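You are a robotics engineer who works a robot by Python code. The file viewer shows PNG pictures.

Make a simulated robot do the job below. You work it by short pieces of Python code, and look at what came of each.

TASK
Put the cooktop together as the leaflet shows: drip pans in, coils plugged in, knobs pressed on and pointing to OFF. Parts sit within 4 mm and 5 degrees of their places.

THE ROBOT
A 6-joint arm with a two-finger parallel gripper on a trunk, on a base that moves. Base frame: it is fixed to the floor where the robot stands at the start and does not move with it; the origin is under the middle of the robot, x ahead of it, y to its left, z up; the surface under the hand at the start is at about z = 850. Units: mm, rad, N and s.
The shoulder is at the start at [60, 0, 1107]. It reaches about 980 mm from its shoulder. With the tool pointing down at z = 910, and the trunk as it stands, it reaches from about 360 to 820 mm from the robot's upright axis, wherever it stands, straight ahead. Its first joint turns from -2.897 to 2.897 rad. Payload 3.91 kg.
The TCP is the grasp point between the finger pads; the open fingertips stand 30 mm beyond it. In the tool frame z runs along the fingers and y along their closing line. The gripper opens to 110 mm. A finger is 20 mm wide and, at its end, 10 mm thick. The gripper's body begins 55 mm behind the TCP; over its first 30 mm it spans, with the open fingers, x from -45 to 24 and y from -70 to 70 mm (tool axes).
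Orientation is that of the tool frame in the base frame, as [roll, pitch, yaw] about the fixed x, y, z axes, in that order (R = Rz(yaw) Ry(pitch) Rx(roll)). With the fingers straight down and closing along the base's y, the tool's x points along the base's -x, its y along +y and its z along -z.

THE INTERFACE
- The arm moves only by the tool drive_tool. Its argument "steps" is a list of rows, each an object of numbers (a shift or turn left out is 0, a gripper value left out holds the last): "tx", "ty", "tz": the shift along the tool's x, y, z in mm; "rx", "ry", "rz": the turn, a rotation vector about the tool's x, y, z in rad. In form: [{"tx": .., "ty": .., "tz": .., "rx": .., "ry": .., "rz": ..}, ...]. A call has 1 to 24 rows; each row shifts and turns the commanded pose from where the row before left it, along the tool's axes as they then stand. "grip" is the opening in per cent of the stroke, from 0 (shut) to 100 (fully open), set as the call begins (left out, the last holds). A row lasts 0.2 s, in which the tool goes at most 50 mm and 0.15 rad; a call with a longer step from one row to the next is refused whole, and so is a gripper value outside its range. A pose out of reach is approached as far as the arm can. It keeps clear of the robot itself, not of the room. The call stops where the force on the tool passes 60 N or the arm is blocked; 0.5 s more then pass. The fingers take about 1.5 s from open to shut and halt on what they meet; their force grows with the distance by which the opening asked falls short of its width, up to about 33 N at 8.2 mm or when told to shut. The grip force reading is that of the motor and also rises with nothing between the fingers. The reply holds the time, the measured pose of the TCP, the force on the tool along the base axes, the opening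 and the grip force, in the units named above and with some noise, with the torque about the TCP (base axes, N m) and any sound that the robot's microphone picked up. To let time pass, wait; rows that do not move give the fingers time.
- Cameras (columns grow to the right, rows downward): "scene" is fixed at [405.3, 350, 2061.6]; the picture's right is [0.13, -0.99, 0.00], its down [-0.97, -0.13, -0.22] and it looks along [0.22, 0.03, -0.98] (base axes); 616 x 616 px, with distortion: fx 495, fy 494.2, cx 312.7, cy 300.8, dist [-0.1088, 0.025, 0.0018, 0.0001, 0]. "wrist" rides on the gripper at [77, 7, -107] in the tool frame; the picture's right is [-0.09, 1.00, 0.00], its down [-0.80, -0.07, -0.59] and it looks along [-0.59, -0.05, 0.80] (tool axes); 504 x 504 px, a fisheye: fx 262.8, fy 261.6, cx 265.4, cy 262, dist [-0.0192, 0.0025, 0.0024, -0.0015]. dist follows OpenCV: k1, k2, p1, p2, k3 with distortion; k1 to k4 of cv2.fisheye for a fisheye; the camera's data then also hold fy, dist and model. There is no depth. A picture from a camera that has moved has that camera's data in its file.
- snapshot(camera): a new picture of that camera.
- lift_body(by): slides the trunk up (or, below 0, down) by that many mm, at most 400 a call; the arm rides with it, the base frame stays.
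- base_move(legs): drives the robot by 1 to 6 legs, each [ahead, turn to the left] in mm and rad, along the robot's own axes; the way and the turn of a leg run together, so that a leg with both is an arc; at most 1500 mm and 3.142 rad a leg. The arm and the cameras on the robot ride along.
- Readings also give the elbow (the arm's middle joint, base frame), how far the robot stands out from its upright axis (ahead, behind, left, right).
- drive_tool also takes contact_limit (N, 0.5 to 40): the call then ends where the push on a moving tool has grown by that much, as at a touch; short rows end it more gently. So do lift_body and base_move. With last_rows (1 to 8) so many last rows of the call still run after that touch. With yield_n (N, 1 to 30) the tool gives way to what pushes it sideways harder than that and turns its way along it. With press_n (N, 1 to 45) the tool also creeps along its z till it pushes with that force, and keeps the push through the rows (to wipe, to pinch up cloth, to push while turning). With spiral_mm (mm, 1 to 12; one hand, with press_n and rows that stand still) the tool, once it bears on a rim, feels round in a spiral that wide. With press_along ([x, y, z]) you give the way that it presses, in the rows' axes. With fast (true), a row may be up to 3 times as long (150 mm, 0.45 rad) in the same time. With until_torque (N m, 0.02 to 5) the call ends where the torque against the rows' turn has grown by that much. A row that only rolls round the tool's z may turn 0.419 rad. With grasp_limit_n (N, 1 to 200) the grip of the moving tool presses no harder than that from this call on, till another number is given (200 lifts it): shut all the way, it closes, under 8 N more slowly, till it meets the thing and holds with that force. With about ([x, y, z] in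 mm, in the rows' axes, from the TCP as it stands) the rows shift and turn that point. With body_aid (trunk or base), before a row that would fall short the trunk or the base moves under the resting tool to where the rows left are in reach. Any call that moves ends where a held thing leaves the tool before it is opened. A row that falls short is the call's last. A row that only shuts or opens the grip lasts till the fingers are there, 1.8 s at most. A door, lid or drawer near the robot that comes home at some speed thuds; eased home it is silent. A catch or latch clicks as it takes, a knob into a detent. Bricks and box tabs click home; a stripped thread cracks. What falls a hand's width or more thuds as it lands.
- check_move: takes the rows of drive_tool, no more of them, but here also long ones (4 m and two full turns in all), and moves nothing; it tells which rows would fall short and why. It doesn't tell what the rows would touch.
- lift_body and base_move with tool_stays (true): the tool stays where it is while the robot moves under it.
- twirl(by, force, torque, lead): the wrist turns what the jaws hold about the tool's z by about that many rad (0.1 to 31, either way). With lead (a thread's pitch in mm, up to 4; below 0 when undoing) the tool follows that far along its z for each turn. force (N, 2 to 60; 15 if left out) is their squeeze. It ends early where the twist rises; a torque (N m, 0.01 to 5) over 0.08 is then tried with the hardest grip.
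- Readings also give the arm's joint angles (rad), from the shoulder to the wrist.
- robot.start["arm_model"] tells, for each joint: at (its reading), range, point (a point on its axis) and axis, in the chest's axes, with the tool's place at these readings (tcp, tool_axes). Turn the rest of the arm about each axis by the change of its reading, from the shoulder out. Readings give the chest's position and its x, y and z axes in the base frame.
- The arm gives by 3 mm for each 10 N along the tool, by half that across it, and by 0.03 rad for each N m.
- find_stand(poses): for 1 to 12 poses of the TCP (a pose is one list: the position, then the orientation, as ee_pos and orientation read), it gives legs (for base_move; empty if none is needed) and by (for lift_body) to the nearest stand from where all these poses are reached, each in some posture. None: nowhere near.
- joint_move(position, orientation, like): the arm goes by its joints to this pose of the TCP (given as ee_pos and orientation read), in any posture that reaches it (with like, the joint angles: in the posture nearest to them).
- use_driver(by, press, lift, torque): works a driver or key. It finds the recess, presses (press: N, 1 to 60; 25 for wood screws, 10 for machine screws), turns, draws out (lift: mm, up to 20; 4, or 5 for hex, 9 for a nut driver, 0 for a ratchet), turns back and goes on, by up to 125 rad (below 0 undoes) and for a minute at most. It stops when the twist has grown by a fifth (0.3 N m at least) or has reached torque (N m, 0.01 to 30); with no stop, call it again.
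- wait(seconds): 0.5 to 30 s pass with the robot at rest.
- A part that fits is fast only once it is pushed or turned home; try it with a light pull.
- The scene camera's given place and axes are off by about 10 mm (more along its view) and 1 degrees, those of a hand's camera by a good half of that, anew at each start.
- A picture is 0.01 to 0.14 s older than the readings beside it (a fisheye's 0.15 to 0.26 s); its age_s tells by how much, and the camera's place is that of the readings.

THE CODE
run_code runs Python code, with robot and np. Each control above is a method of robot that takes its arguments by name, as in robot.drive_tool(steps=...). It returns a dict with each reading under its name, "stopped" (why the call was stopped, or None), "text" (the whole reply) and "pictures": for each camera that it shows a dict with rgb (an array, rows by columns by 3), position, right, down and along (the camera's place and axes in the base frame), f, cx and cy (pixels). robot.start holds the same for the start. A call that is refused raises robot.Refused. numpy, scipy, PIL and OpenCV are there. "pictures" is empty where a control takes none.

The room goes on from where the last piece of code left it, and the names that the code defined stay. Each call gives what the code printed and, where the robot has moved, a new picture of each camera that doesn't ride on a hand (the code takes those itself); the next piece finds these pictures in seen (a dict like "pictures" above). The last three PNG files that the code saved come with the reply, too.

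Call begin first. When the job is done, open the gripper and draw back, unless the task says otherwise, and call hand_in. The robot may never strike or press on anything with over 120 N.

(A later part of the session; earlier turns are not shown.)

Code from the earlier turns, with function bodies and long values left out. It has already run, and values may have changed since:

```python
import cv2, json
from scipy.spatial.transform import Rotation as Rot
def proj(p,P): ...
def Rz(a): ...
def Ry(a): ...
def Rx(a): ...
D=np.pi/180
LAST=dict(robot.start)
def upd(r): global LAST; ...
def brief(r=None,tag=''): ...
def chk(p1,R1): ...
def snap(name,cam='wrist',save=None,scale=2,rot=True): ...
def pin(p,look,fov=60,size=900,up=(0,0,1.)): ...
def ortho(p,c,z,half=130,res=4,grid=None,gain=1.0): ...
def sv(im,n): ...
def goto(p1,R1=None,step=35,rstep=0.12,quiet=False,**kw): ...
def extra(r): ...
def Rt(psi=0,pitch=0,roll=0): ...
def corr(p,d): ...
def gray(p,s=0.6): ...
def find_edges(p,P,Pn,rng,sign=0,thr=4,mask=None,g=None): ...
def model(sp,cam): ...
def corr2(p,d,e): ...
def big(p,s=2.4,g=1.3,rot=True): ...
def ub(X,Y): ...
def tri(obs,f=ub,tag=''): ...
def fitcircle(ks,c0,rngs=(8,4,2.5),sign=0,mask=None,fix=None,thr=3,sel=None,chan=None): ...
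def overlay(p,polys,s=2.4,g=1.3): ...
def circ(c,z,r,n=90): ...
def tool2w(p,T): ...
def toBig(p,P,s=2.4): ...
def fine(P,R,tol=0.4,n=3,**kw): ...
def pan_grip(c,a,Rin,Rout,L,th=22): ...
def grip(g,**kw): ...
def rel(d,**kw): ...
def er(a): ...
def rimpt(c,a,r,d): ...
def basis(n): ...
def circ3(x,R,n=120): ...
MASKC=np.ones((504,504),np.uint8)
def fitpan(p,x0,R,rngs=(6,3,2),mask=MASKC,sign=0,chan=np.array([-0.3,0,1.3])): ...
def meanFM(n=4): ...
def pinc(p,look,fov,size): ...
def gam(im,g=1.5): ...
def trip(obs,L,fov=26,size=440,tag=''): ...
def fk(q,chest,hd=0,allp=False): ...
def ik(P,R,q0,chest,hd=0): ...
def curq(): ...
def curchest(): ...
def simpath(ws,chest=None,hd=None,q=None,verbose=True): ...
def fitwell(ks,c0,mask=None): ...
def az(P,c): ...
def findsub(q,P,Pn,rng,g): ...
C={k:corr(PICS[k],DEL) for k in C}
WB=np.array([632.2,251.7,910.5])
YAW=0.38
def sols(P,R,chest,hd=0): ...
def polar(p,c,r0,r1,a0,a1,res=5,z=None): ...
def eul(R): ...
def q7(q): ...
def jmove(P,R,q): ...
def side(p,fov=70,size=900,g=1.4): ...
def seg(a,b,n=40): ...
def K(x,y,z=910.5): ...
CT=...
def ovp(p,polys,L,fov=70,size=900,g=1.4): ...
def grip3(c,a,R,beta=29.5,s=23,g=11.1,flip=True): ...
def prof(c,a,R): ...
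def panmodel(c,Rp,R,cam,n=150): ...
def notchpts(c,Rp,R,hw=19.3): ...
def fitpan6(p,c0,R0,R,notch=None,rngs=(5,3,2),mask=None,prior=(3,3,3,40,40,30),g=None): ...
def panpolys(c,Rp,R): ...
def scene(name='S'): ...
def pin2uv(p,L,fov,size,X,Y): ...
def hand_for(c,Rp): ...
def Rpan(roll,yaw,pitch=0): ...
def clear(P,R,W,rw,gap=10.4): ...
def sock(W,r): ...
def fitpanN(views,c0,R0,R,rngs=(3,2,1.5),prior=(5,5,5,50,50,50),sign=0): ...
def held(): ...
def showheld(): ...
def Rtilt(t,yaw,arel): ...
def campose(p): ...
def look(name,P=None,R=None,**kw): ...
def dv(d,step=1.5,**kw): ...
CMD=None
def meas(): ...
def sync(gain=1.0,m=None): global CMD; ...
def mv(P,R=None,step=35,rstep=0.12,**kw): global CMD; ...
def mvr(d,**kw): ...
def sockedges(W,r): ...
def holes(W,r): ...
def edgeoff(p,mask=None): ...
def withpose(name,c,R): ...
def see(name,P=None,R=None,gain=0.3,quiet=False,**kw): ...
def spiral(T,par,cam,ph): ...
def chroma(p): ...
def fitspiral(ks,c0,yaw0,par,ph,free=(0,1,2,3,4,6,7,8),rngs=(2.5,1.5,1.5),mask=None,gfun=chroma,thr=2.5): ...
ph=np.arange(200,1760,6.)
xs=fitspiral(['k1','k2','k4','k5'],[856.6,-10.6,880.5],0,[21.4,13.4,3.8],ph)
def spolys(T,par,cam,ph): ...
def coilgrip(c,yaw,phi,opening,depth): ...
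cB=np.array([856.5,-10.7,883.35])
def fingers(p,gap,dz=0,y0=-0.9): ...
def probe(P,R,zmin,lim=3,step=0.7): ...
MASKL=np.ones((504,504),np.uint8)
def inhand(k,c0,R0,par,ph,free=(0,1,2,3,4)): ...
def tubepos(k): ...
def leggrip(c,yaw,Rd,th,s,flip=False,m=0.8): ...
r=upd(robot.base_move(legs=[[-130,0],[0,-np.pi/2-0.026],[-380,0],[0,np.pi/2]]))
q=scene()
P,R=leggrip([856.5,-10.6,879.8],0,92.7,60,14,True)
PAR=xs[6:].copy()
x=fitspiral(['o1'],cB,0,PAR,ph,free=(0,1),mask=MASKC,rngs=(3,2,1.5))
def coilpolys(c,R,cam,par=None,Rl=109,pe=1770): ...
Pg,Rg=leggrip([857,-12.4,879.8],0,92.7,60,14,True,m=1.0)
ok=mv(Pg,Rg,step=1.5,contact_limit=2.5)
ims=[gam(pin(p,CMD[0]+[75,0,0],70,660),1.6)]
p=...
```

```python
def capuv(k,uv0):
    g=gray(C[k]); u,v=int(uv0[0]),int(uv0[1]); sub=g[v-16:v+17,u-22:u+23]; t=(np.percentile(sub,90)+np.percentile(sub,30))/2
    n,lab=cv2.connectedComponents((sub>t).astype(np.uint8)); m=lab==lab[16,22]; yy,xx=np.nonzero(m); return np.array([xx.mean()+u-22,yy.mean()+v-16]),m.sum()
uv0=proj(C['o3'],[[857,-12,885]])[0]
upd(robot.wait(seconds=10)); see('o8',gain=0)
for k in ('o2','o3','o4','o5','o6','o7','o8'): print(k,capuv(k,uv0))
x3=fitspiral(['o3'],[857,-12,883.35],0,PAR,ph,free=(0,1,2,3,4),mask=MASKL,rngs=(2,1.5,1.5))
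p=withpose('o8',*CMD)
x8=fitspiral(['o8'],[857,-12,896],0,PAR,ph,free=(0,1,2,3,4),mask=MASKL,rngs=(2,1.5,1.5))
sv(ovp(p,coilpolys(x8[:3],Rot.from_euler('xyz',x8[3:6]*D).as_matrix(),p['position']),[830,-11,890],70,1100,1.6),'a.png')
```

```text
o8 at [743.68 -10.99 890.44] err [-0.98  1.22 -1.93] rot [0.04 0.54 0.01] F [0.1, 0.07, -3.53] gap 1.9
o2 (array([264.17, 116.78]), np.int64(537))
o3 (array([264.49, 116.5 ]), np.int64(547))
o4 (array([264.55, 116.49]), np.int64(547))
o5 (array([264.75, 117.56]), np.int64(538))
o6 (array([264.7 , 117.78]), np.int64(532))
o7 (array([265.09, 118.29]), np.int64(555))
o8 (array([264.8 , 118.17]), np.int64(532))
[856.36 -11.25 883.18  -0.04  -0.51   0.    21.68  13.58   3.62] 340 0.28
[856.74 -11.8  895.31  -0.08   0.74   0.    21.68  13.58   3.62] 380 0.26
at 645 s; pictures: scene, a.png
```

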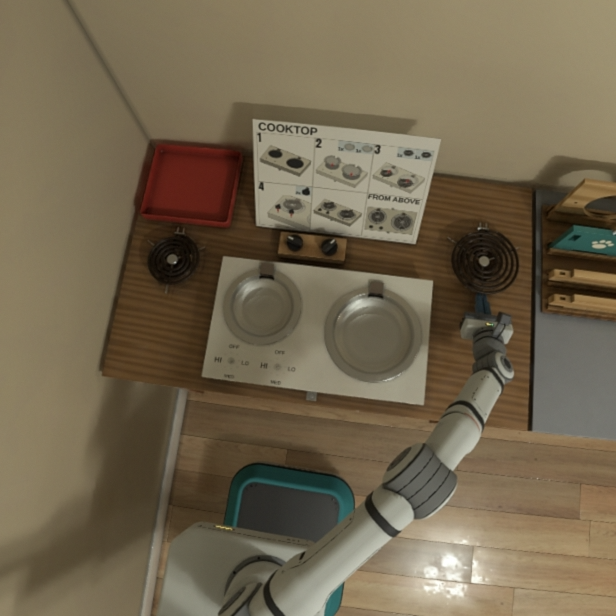

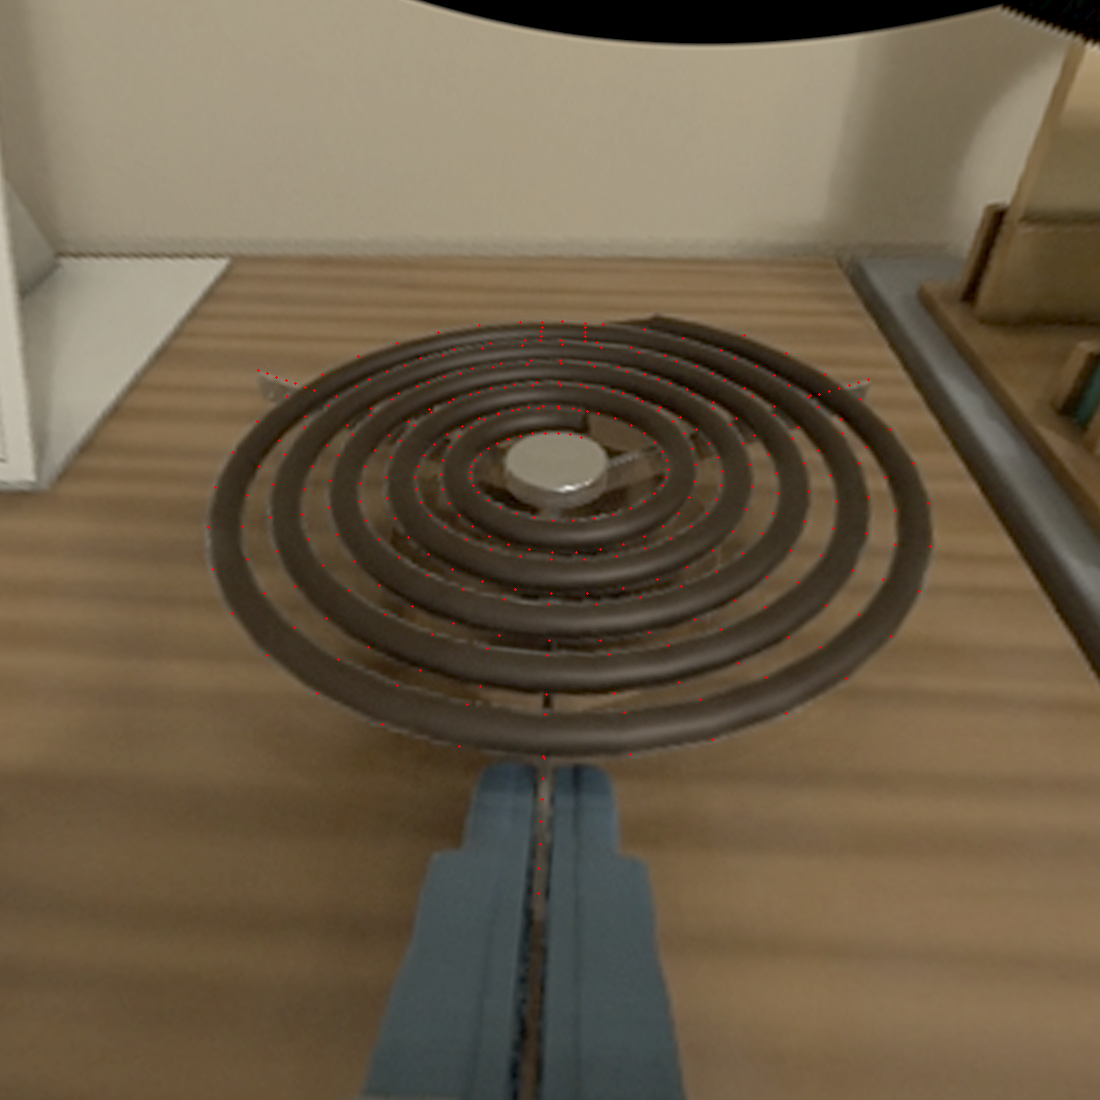

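```python
def smooth(P,R=None,n=24,**kw):
    global CMD
    p0,R0=CMD; R=R0 if R is None else R; P=np.array(P,float); rv=Rot.from_matrix(R0.T@R).as_rotvec()
    s=(1-np.cos(np.linspace(0,np.pi,n+1)))/2; rows=[]
    for a,b in zip(s[:-1],s[1:]):
        Ra=R0@Rot.from_rotvec(rv*a).as_matrix(); t=Ra.T@(P-p0)*(b-a); w=rv*(b-a)
        rows.append(dict(tx=float(t[0]),ty=float(t[1]),tz=float(t[2]),rx=float(w[0]),ry=float(w[1]),rz=float(w[2])))
    r=upd(robot.drive_tool(steps=rows,**kw)); ex=extra(r)
    if ex: print('  >>',ex)
    if r['stopped'] or 'short' in ex: sync(); return False
    CMD=(P,R); return True
uvc=capuv('o8',uv0)[0]
for P in ([744.7,-12,935],[744.7,-12,990],[690,60,990],[620,140,990],[550,215,990],[503,251,990]):
    ok=smooth(P); p=see('x',gain=0,quiet=True); u,n=capuv('x',uvc); print(CMD[0],u,n,LAST['mean force'],LAST['moment'])
    if not ok or abs(u[1]-118.2)>5: break
    uvc=u
sv(gam(pin(p,CMD[0]+[110,0,-20],85,1100),1.5),'a.png')
```

```text
[744.7 -12.  935. ] [264.86 118.55] 523 [-0.01, -0.12, -3.28] [0.02, 0.41, -0.01]
[744.7 -12.  990. ] [265.09 118.66] 532 [-0.25, 0.03, -3.51] [0.01, 0.43, -0.01]
[690.  60. 990.] [264.79 118.5 ] 516 [-0.17, 0.09, -3.25] [-0.03, 0.39, 0.01]
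[620. 140. 990.] [263.64 118.31] 549 [-0.27, 0.17, -3.41] [0.03, 0.43, -0.03]
[550. 215. 990.] [266.44 117.12] 589 [0.0, 0.08, -3.76] [0.04, 0.43, -0.02]
[503. 251. 990.] [267.84 116.55] 657 [-0.08, -0.38, -3.73] [0.05, 0.42, 0.02]
at 678 s; pictures: scene, a.png
```

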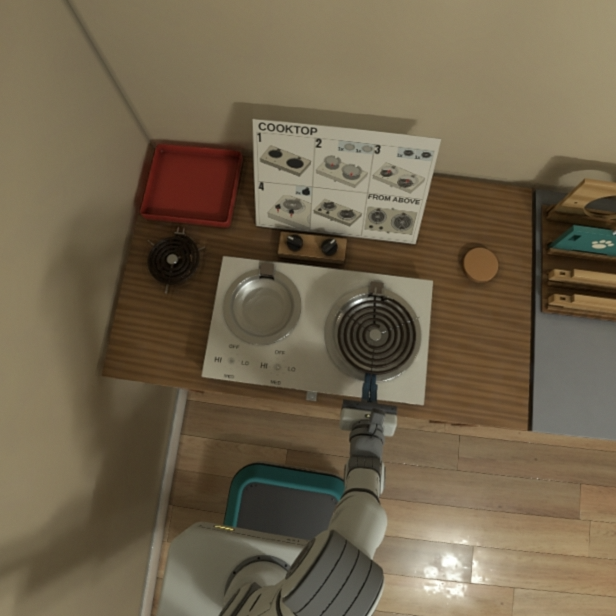

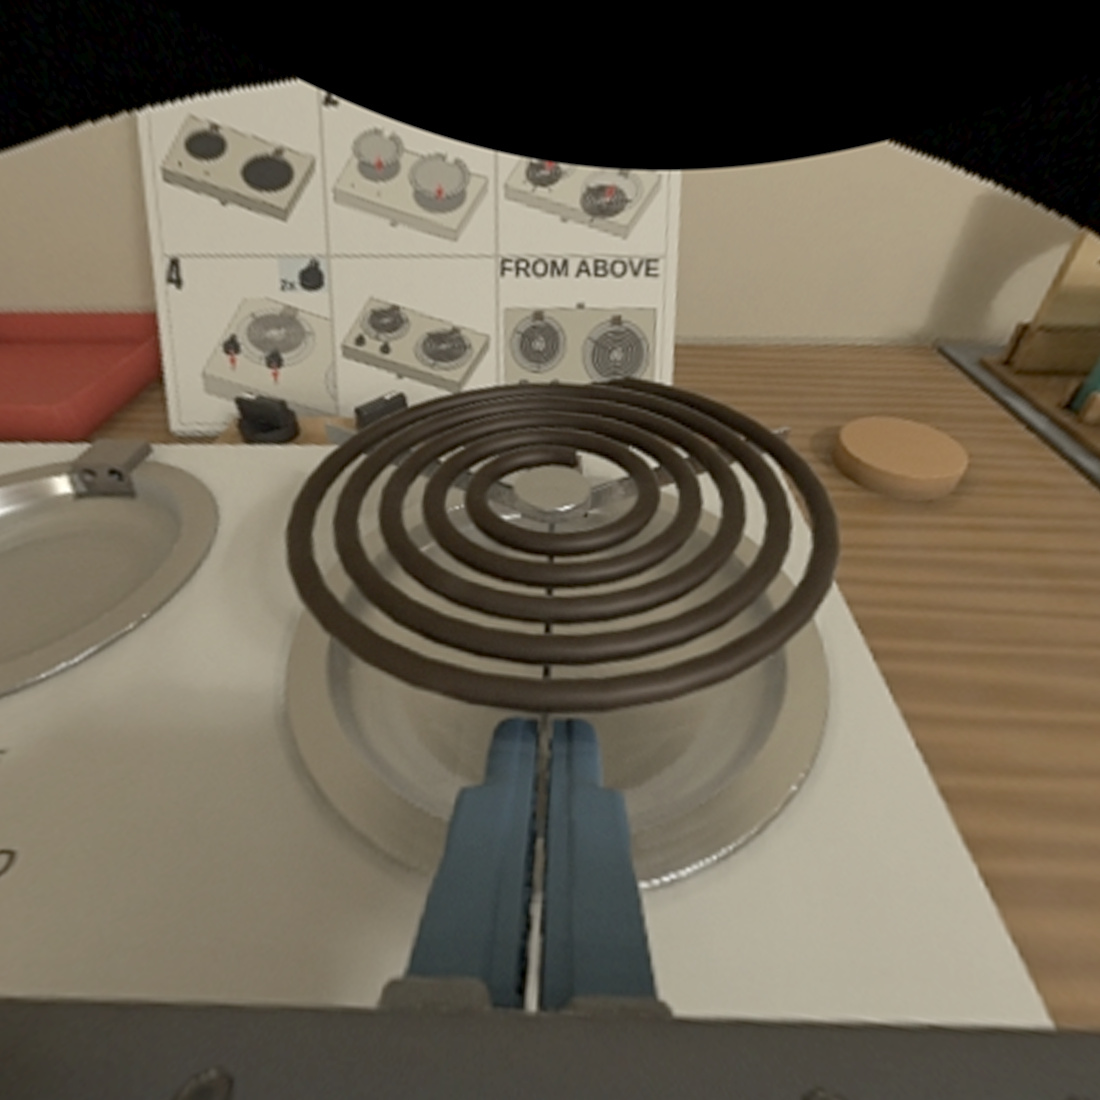

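```python
for i in range(2):
    mvr([0,0,-3],step=0.5); p=see('u1',gain=0.5)
c_,R_=p['tcp']; c8,R8=C['o8']['tcp']
w0=c_+R_@R8.T@(x8[:3]-c8)
xw=fitspiral(['u1'],w0,0,PAR,np.arange(0,1760,6.),free=(0,1,2,3,4),mask=MASKL,rngs=(2.5,1.5,1.5),gfun=gray,thr=5)
print(w0,edgeoff(p,MASKL))
RP=Rot.from_euler('xyz',xw[3:6]*D).as_matrix(); cP=xw[:3]
HC=R_.T@(cP-c_); HR=R_.T@RP
print('leg dir in tool',HR[:,0],'leg end in tool',HC+HR@[-109,0,-7])
LEGB=-11.3
def landing(pitch,cx,cy,Rl=109):
    Rp=Rz(YAW*D)@Ry(pitch*D); tip=Rp@[Rl*0.5,0,LEGB]; c=np.array([cx,cy,913.3-tip[2]])
    P,R=hand_for(c,Rp); corner=P+R@[-10,0,30]
    return c,Rp,corner,c+Rp@[114.5,0,-13.9],c+tip
for pt in (5,6,6.5,7): print(pt,landing(pt,617,251.3)[0],*landing(pt,617,251.3)[2:])
sv(ovp(p,coilpolys(cP,RP,p['position'])+[circ([632.2,250.6],912,114.7,120)]+CT,CMD[0]+[110,0,-20],80,1200,1.5),'a.png')
```

```text
u1 at [502.35 250.79 989.04] err [-0.65 -0.21  2.04] rot [-0.02 -0.12  0.01] F [0.12, -0.23, -3.69] gap 1.9
u1 at [501.01 250.85 986.78] err [-1.67 -0.05  1.76] rot [ 0.09 -0.08 -0.05] F [-0.02, 0.02, -3.55] gap 1.9
[613.74 251.26 988.58  -0.02   1.22   0.    21.68  13.58   3.62] 478 0.24
[613.92 251.24 989.03] (array([ 0.45, -0.68, -1.26]), [0, 30, 44, 41])
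leg dir in tool [ 0.48 -0.    0.88] leg end in tool [-0.36 -0.39  3.4 ]
5 [617.   251.3  929.31] [524.63 250.32 909.08] [729.85 252.05 905.48] [670.31 251.65 913.3 ]
6 [617.   251.3  930.23] [524.29 250.32 911.62] [729.42 252.05 904.44] [670.02 251.65 913.3 ]
6.5 [617.  251.3 930.7] [524.13 250.32 912.89] [729.19 252.04 903.92] [669.87 251.65 913.3 ]
7 [617.   251.3  931.16] [523.98 250.32 914.16] [728.95 252.04 903.41] [669.72 251.65 913.3 ]
at 682 s; pictures: scene, a.png
```

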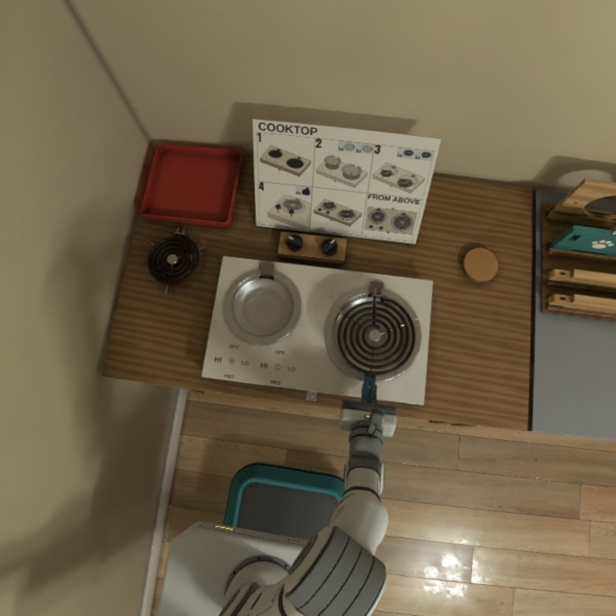

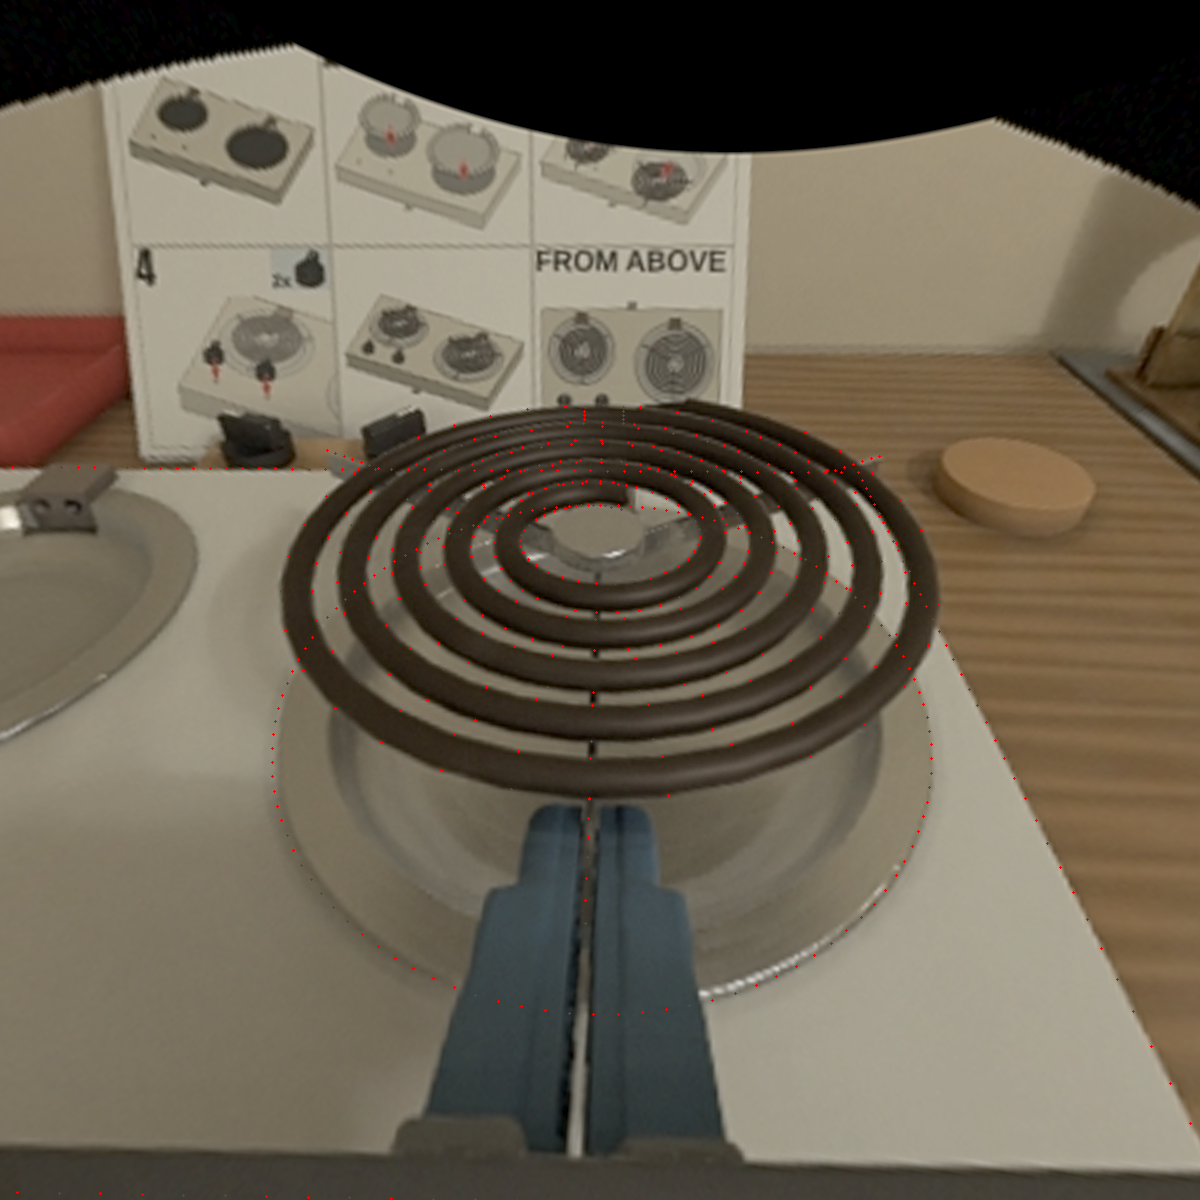

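```python
c,Rp,*_=landing(7.3,617.3,251.2); PL,RL=hand_for(c,Rp)
smooth(PL+[0,0,14],RL); p=see('u2',gain=0.4)
smooth(PL+[0,0,10],RL,n=8); p=see('u2',gain=0.4)
c_,R_=p['tcp']; w0=c_+R_@HC
xw=fitspiral(['u2'],w0,YAW,PAR,np.arange(0,1760,6.),free=(0,1,2,3,4),mask=MASKL,rngs=(6,2.5,1.5),gfun=gray,thr=5) if False else None
cP,RP=c_+R_@HC,R_@HR; print(cP,edgeoff(p,MASKL),LAST['moment'])
sv(ovp(p,coilpolys(cP,RP,p['position'])+[circ([632.2,250.6],912,114.7,120)]+CT+sockedges(WB,101),CMD[0]+[110,0,-20],80,1200,1.5),'a.png')
q=scene(); sv(ortho(q,WB,925,140,4,20,1.3),'b.png')
```

```text
u2 at [506.01 250.04 954.98] err [ 0.25 -0.03  0.36] rot [-0.22  0.1  -0.22] F [0.35, 0.12, -3.86] gap 1.9
u2 at [505.85 249.86 950.95] err [ 0.09 -0.21  0.33] rot [-0.09 -0.12  0.09] F [0.11, 0.12, -3.6] gap 1.9
[617.34 251.18 941.66] (array([-0.36, -0.67, -0.31]), [0, 50, 50, 23]) [-0.01, 0.42, -0.01]
at 690 s; pictures: scene, a.png, b.png
```

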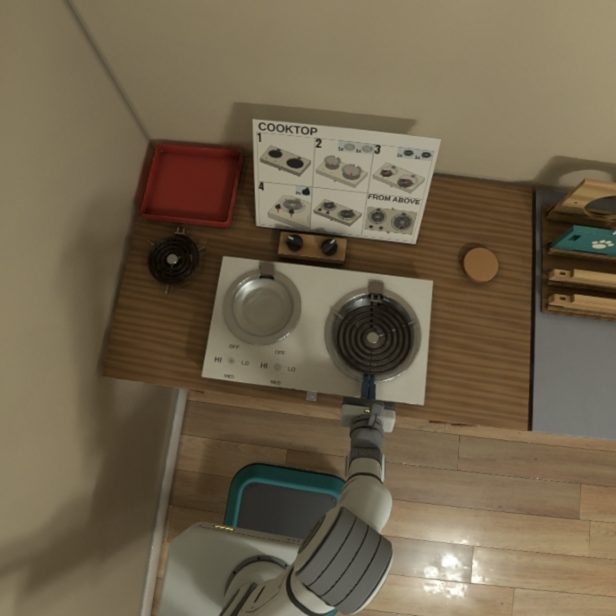

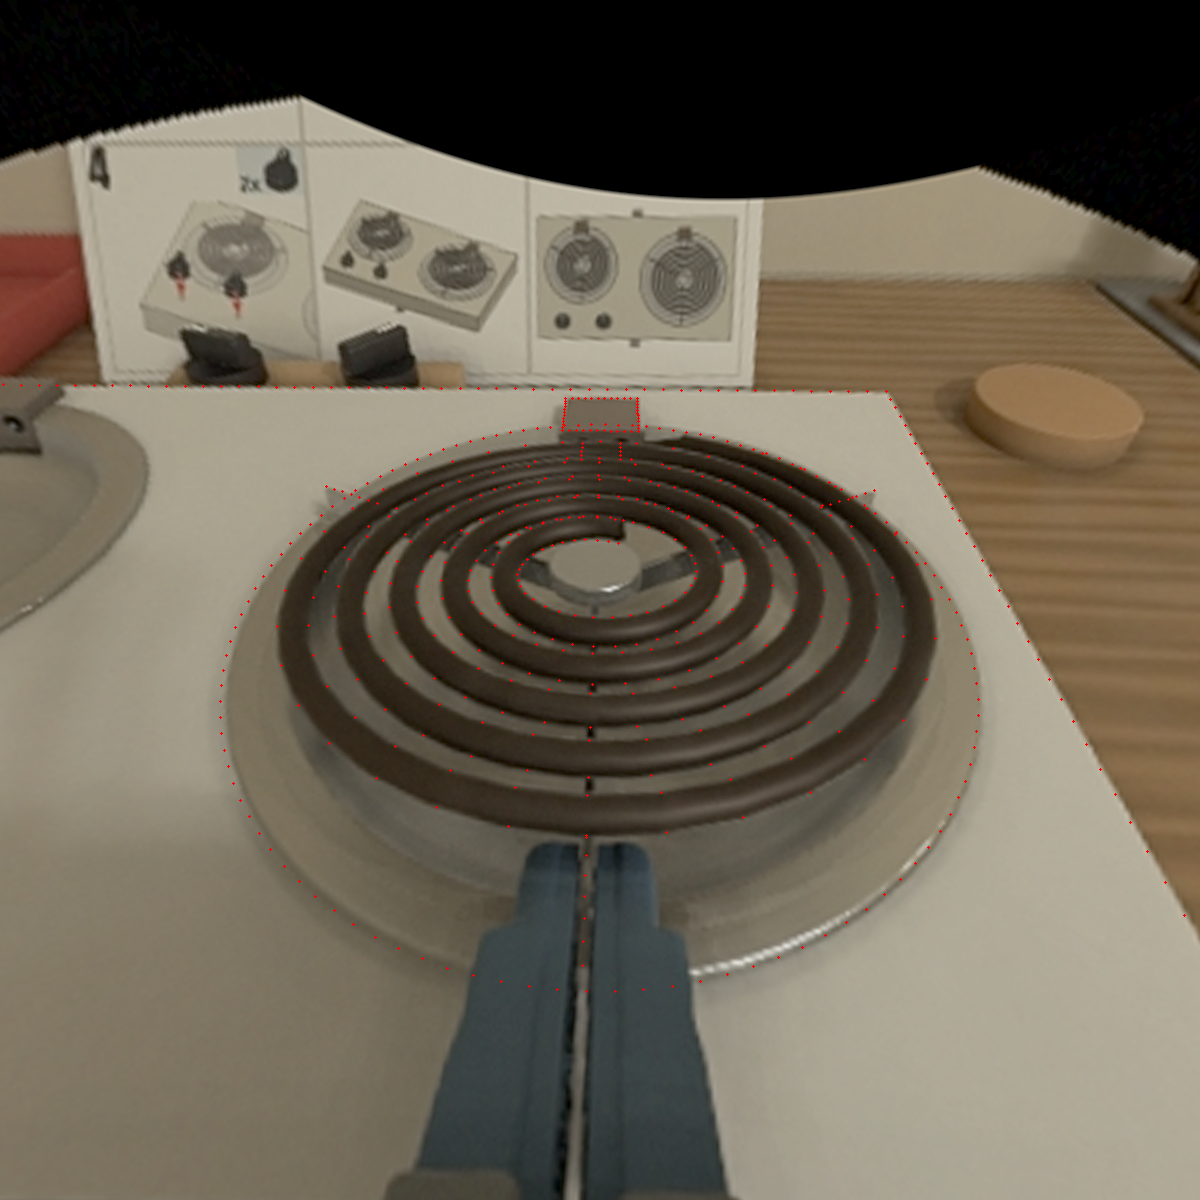

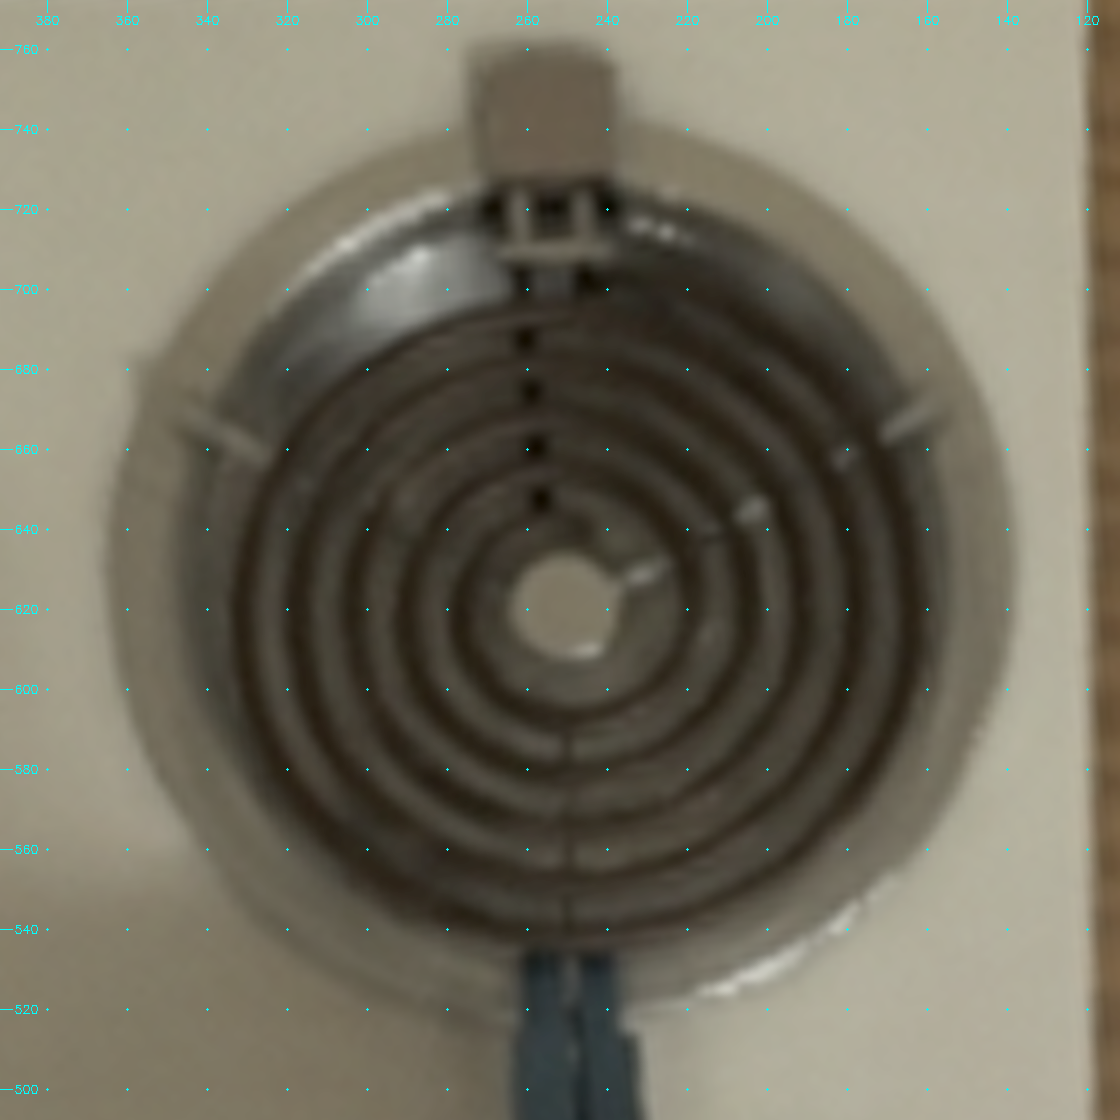

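```python
ok=mv(PL+[0,0,3],RL,step=0.7,contact_limit=1.5); F,M=meanFM(2); print(CMD[0]-PL,F,M*1000)
for i in range(6):
    if M[1]<0.15 or F[2]>-1.6: break
    ok=mvr([0,0,-1.2],step=0.4); F,M=meanFM(3); print(CMD[0]-PL,F,M*1000)
p=see('u3',gain=0)
sv(gam(pin(p,CMD[0]+[110,0,-20],80,1000),1.5),'a.png')
```

```text
[0. 0. 3.] [-0.04 -0.15 -3.47] [  5. 415.  15.]
[0.  0.  1.8] [-0.14 -0.04 -3.42] [-23.33 383.33 -20.  ]
[0.  0.  0.6] [-0.23 -0.07 -2.74] [ -3.33 250.     0.  ]
[ 0.   0.  -0.6] [-0.23  0.26 -1.61] [-10.   103.33   3.33]
u3 at [506.12 251.05 941.79] err [0.36 0.98 1.77] rot [-0.03 -0.43  0.2 ] F [-0.48, 0.02, -1.5] gap 1.9
at 702 s; pictures: scene, a.png
```

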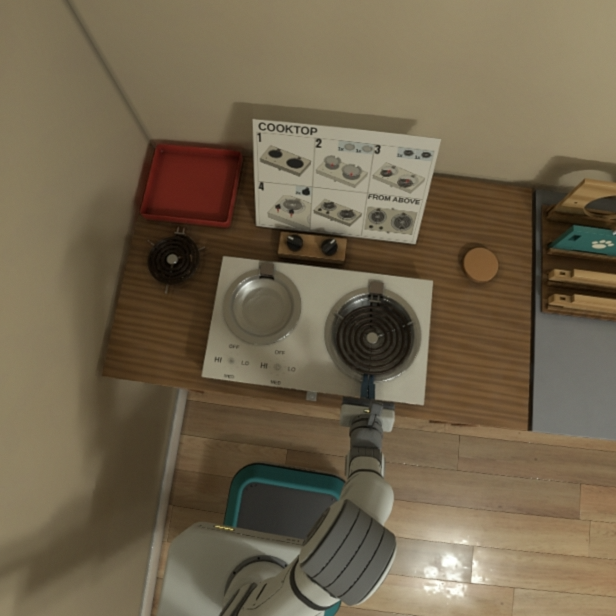

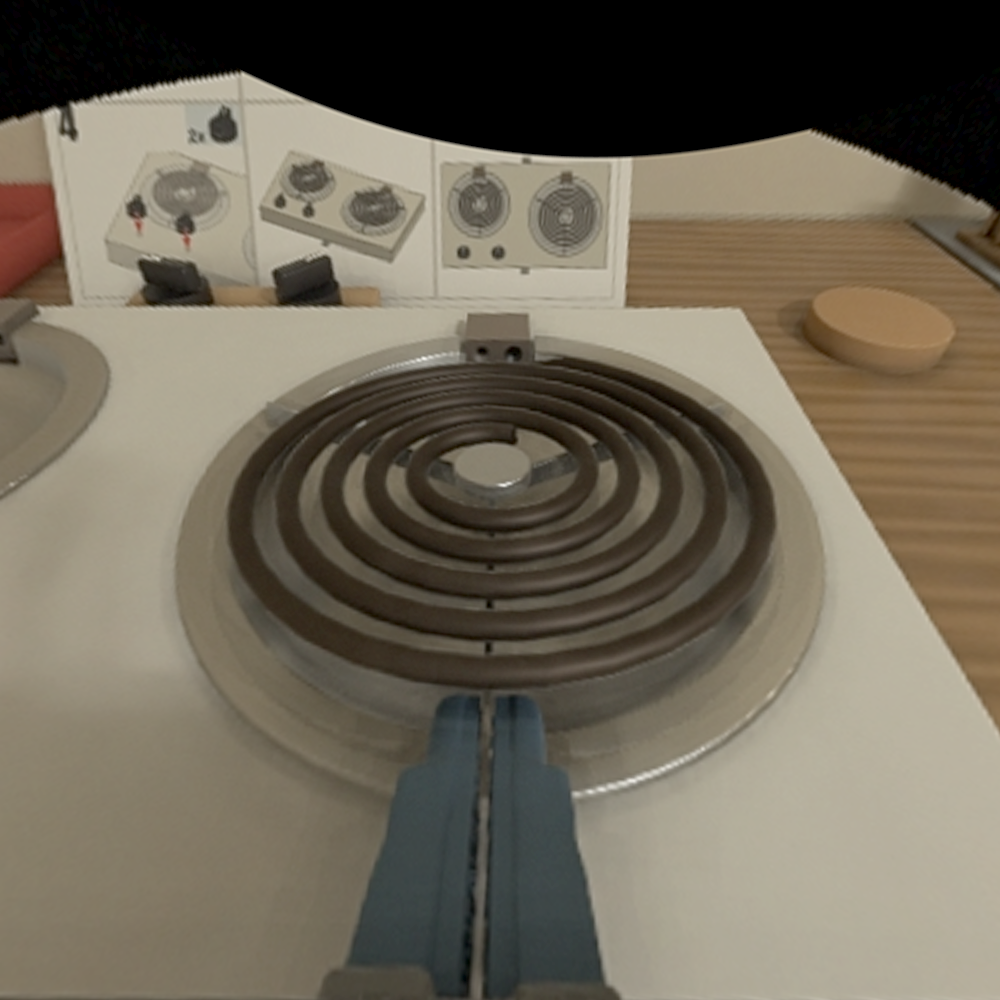

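```python
grip(5.5); print(meanFM(2))
ims=[]
for d in (7,7,16):
    mvr([-d,0,0],step=0.7,contact_limit=4); p=see('u4',gain=0); print(LAST['moment'])
    ims.append(gam(pin(p,WB+[-10,0,5],75,900),1.5)[230:700])
sv(np.vstack(ims),'a.png')
q=scene(); sv(ortho(q,WB,920,140,4,20,1.3),'b.png')
```

```text
>> mean force: [-0.91, -0.07, -0.8]
grip p [508.  250.5 942.7] rpy [  -0.03   54.03 -179.48] F [-1.4, 0.0, -1.6] M [0.0, -0.01, -0.02] gap 5.5 ff 0.2 stop None
(array([-1.02,  0.08, -1.1 ]), array([ 0.  ,  0.03, -0.  ]))
u4 at [498.97 249.78 941.07] err [ 0.21 -0.29  1.05] rot [-0.07  0.14  0.2 ] F [-0.04, 0.34, -1.14] gap 5.6
[0.0, 0.02, 0.01]
u4 at [492.4  249.73 941.31] err [ 0.65 -0.34  1.29] rot [-0.09 -0.05  0.19] F [-0.46, -0.2, 0.12] gap 5.6
[0.02, 0.0, 0.0]
u4 at [475.01 251.16 940.98] err [-0.75  1.09  0.96] rot [-0.02 -0.01  0.16] F [0.22, 0.07, 0.03] gap 5.6
[0.0, 0.03, 0.0]
at 716 s; pictures: scene, a.png, b.png
```

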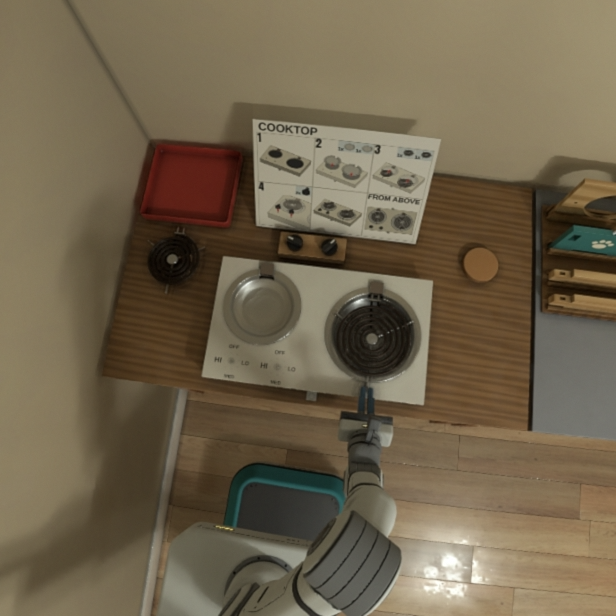

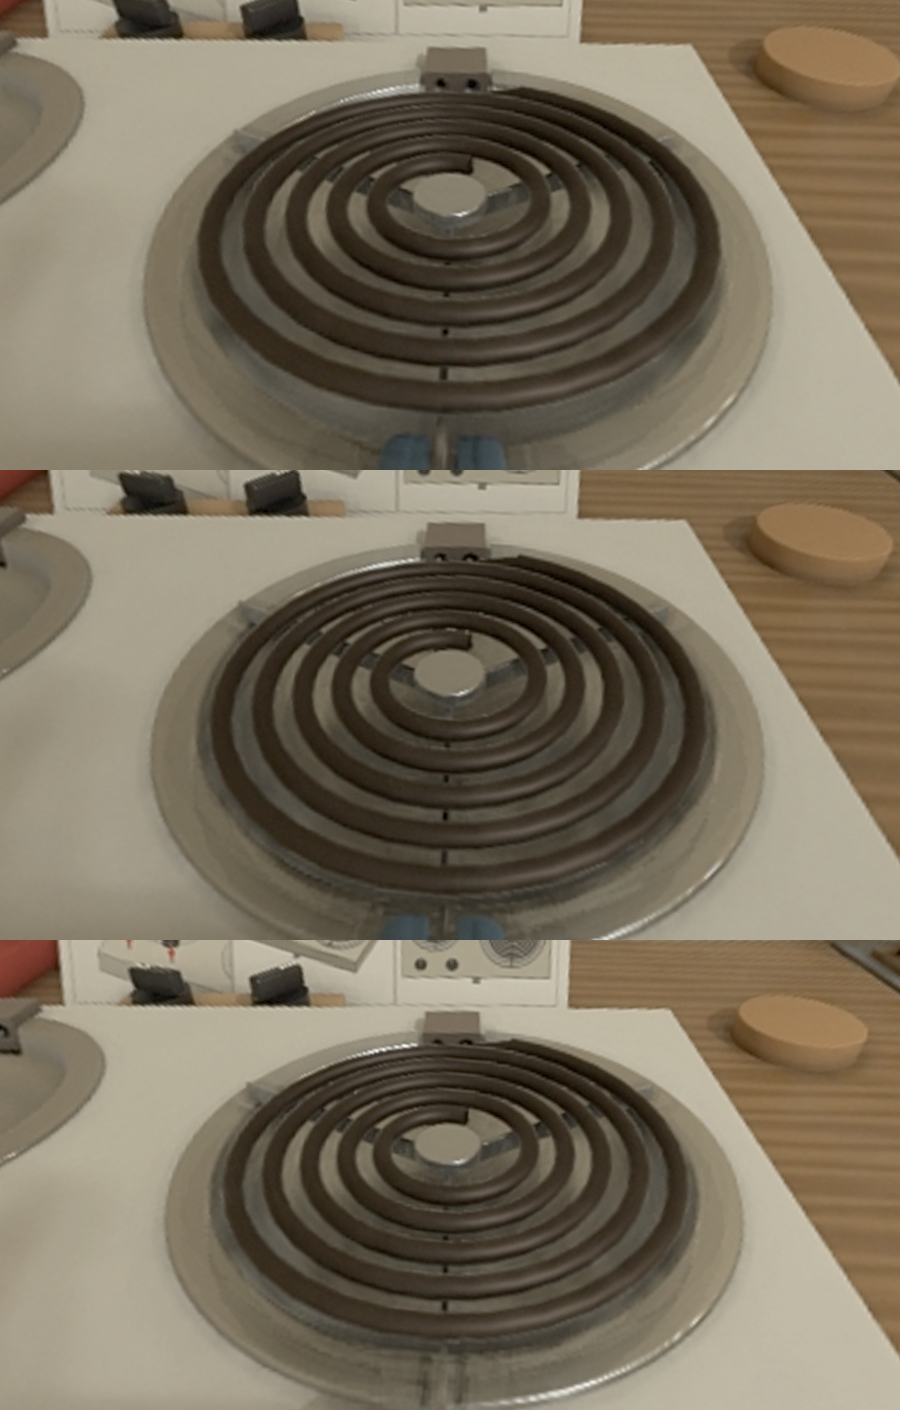

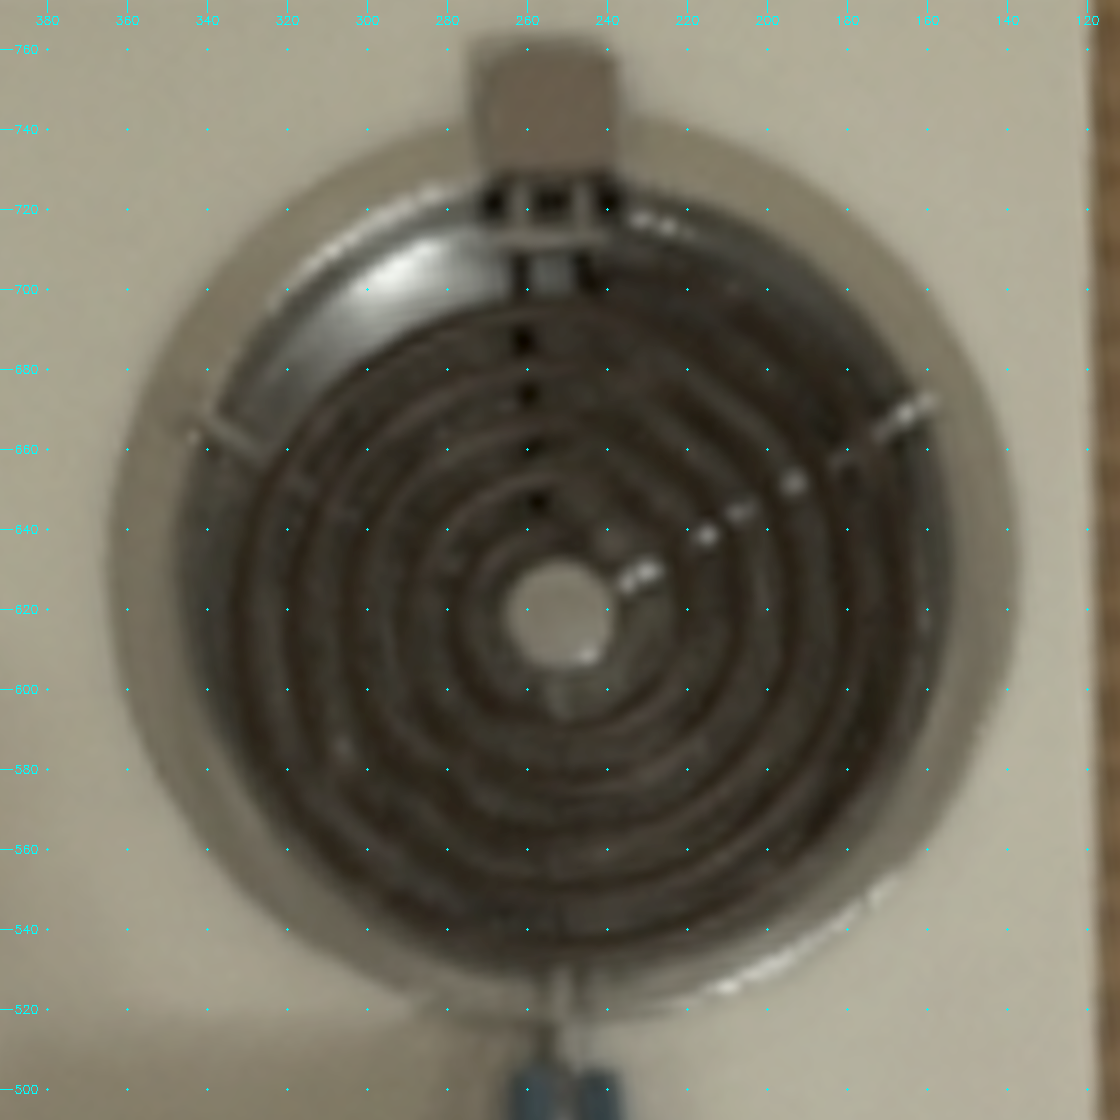

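```python
mvr([0,0,70],step=15); sync()
simpath([(np.array([560,230,1050.]),Rt(-170)),(np.array([715,225,990.]),Rt(-90))])
mv([560,230,1050],Rt(-170),grip=100); see('x',gain=0.5)
p=see('y1',[720,232,975],Rt(-90))
p2=see('y2',[690,270,985],Rt(60))
sv(np.hstack([ovp(p,holes(WB,101)+sockedges(WB,101),[725,252,912],28,660,1.5),ovp(p2,holes(WB,101)+sockedges(WB,101),[725,252,912],28,660,1.5)]),'a.png')
x=fitspiral(['y1','y2'],[616.5,251.5,924.6],YAW,PAR,np.arange(0,1760,6.),free=(0,1,2,3,4),rngs=(2.5,1.5,1.5),gfun=gray,thr=5)
sv(big(p),'b.png')
```

```text
[ 560.  230. 1050.] q [ 0.32  0.51  1.68 -0.    0.95  2.62] margin 0.14 sing 0.30 err 0.0 wrist [ 560.  230. 1255.]
[715. 225. 990.] q [ 0.25  0.95  1.04 -0.    1.15  1.29] margin 0.48 sing 0.95 err 0.0 wrist [ 715.  225. 1195.]
x at [ 558.75  227.27 1051.82] err [-1.25 -2.73  1.82] rot [-0.09 -0.09 -0.33] F [-0.24, -0.3, -0.29] gap 110.0
y1 at [720.13 232.24 976.78] err [0.13 0.24 1.78] rot [ 0.18 -0.1  -0.06] F [-0.12, 0.04, -0.11] gap 110.0
y2 at [691.11 269.51 983.21] err [ 1.11 -0.49 -1.79] rot [ 0.2  -0.07  0.09] F [-0.34, 0.22, -0.29] gap 110.0
[616.95 252.44 926.11  -0.7   -0.33   0.38  21.68  13.58   3.62] 570 0.37
at 729 s; pictures: scene, a.png, b.png
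```

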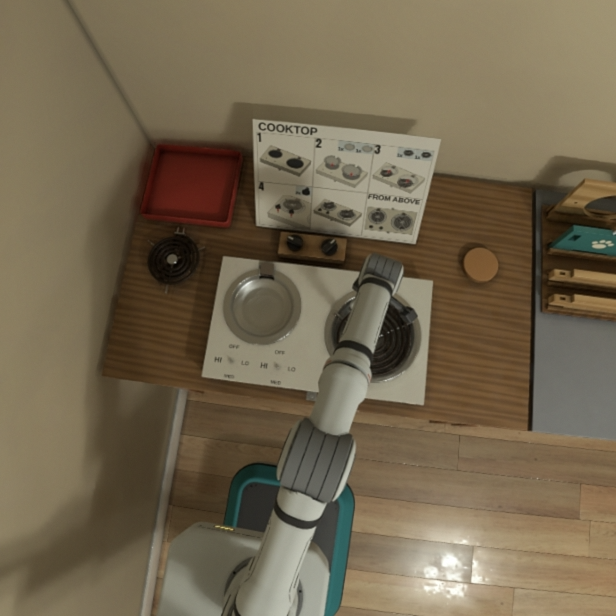

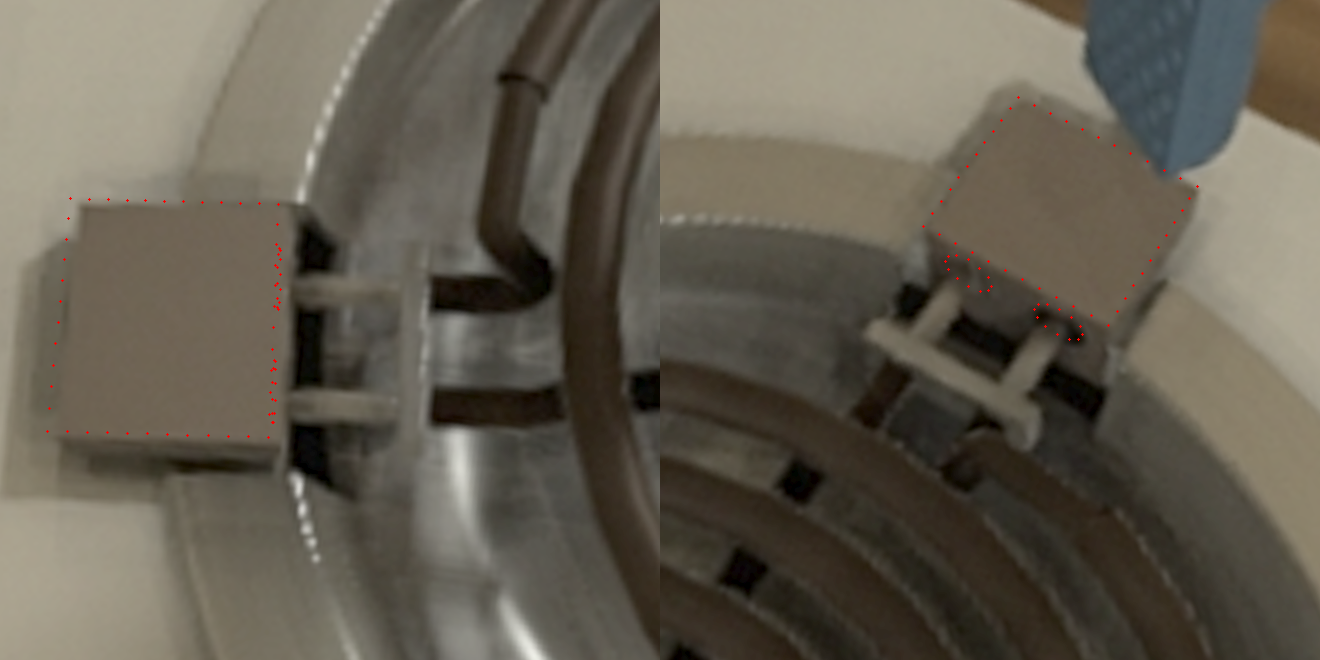

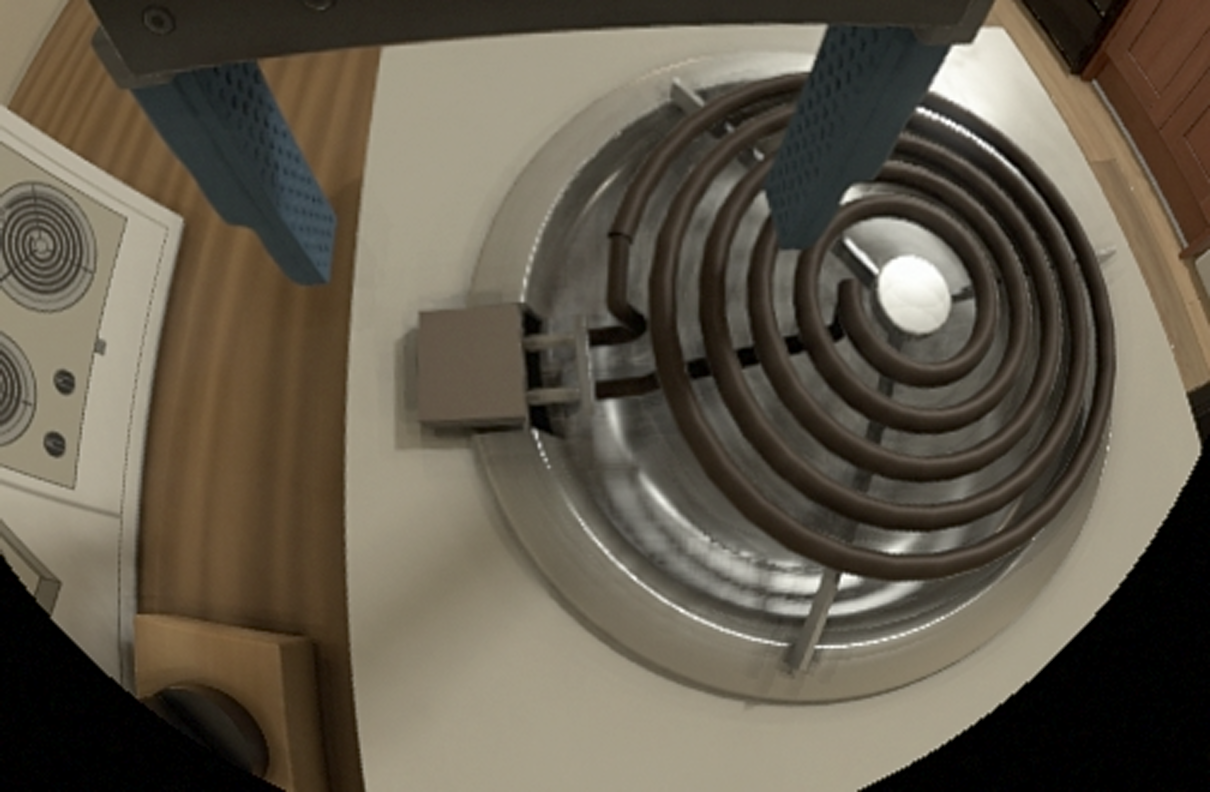

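```python
mv([560,252,1000],Rt(YAW),grip=9); see('x',[510,251.6,975],Rt(YAW),gain=0.5)
p=see('y3',[510.5,251.6,958],Rt(YAW),step=4,gain=0.4); im1=gam(pin(p,CMD[0]-[0,0,30],45,660),1.4)
ok=mv([510.5,251.6,945.3],Rt(YAW),step=1,contact_limit=3)
p=see('y4',gain=0.4); sv(np.hstack([im1,gam(pin(p,CMD[0]-[0,0,30],45,660),1.4)]),'a.png')
```

```text
x at [510.33 251.12 974.72] err [ 0.33 -0.48 -0.28] rot [-0.08 -0.05 -0.21] F [-0.28, -0.12, -0.15] gap 10.2
y3 at [509.55 250.46 957.13] err [-0.95 -1.14 -0.87] rot [-0.1  -0.06 -0.14] F [0.39, -0.3, -0.09] gap 10.2
y4 at [510.56 253.33 944.55] err [ 0.06  1.73 -0.75] rot [ 0.01 -0.01 -0.17] F [-0.37, 0.37, 0.81] gap 10.2
at 738 s; pictures: scene, a.png
```

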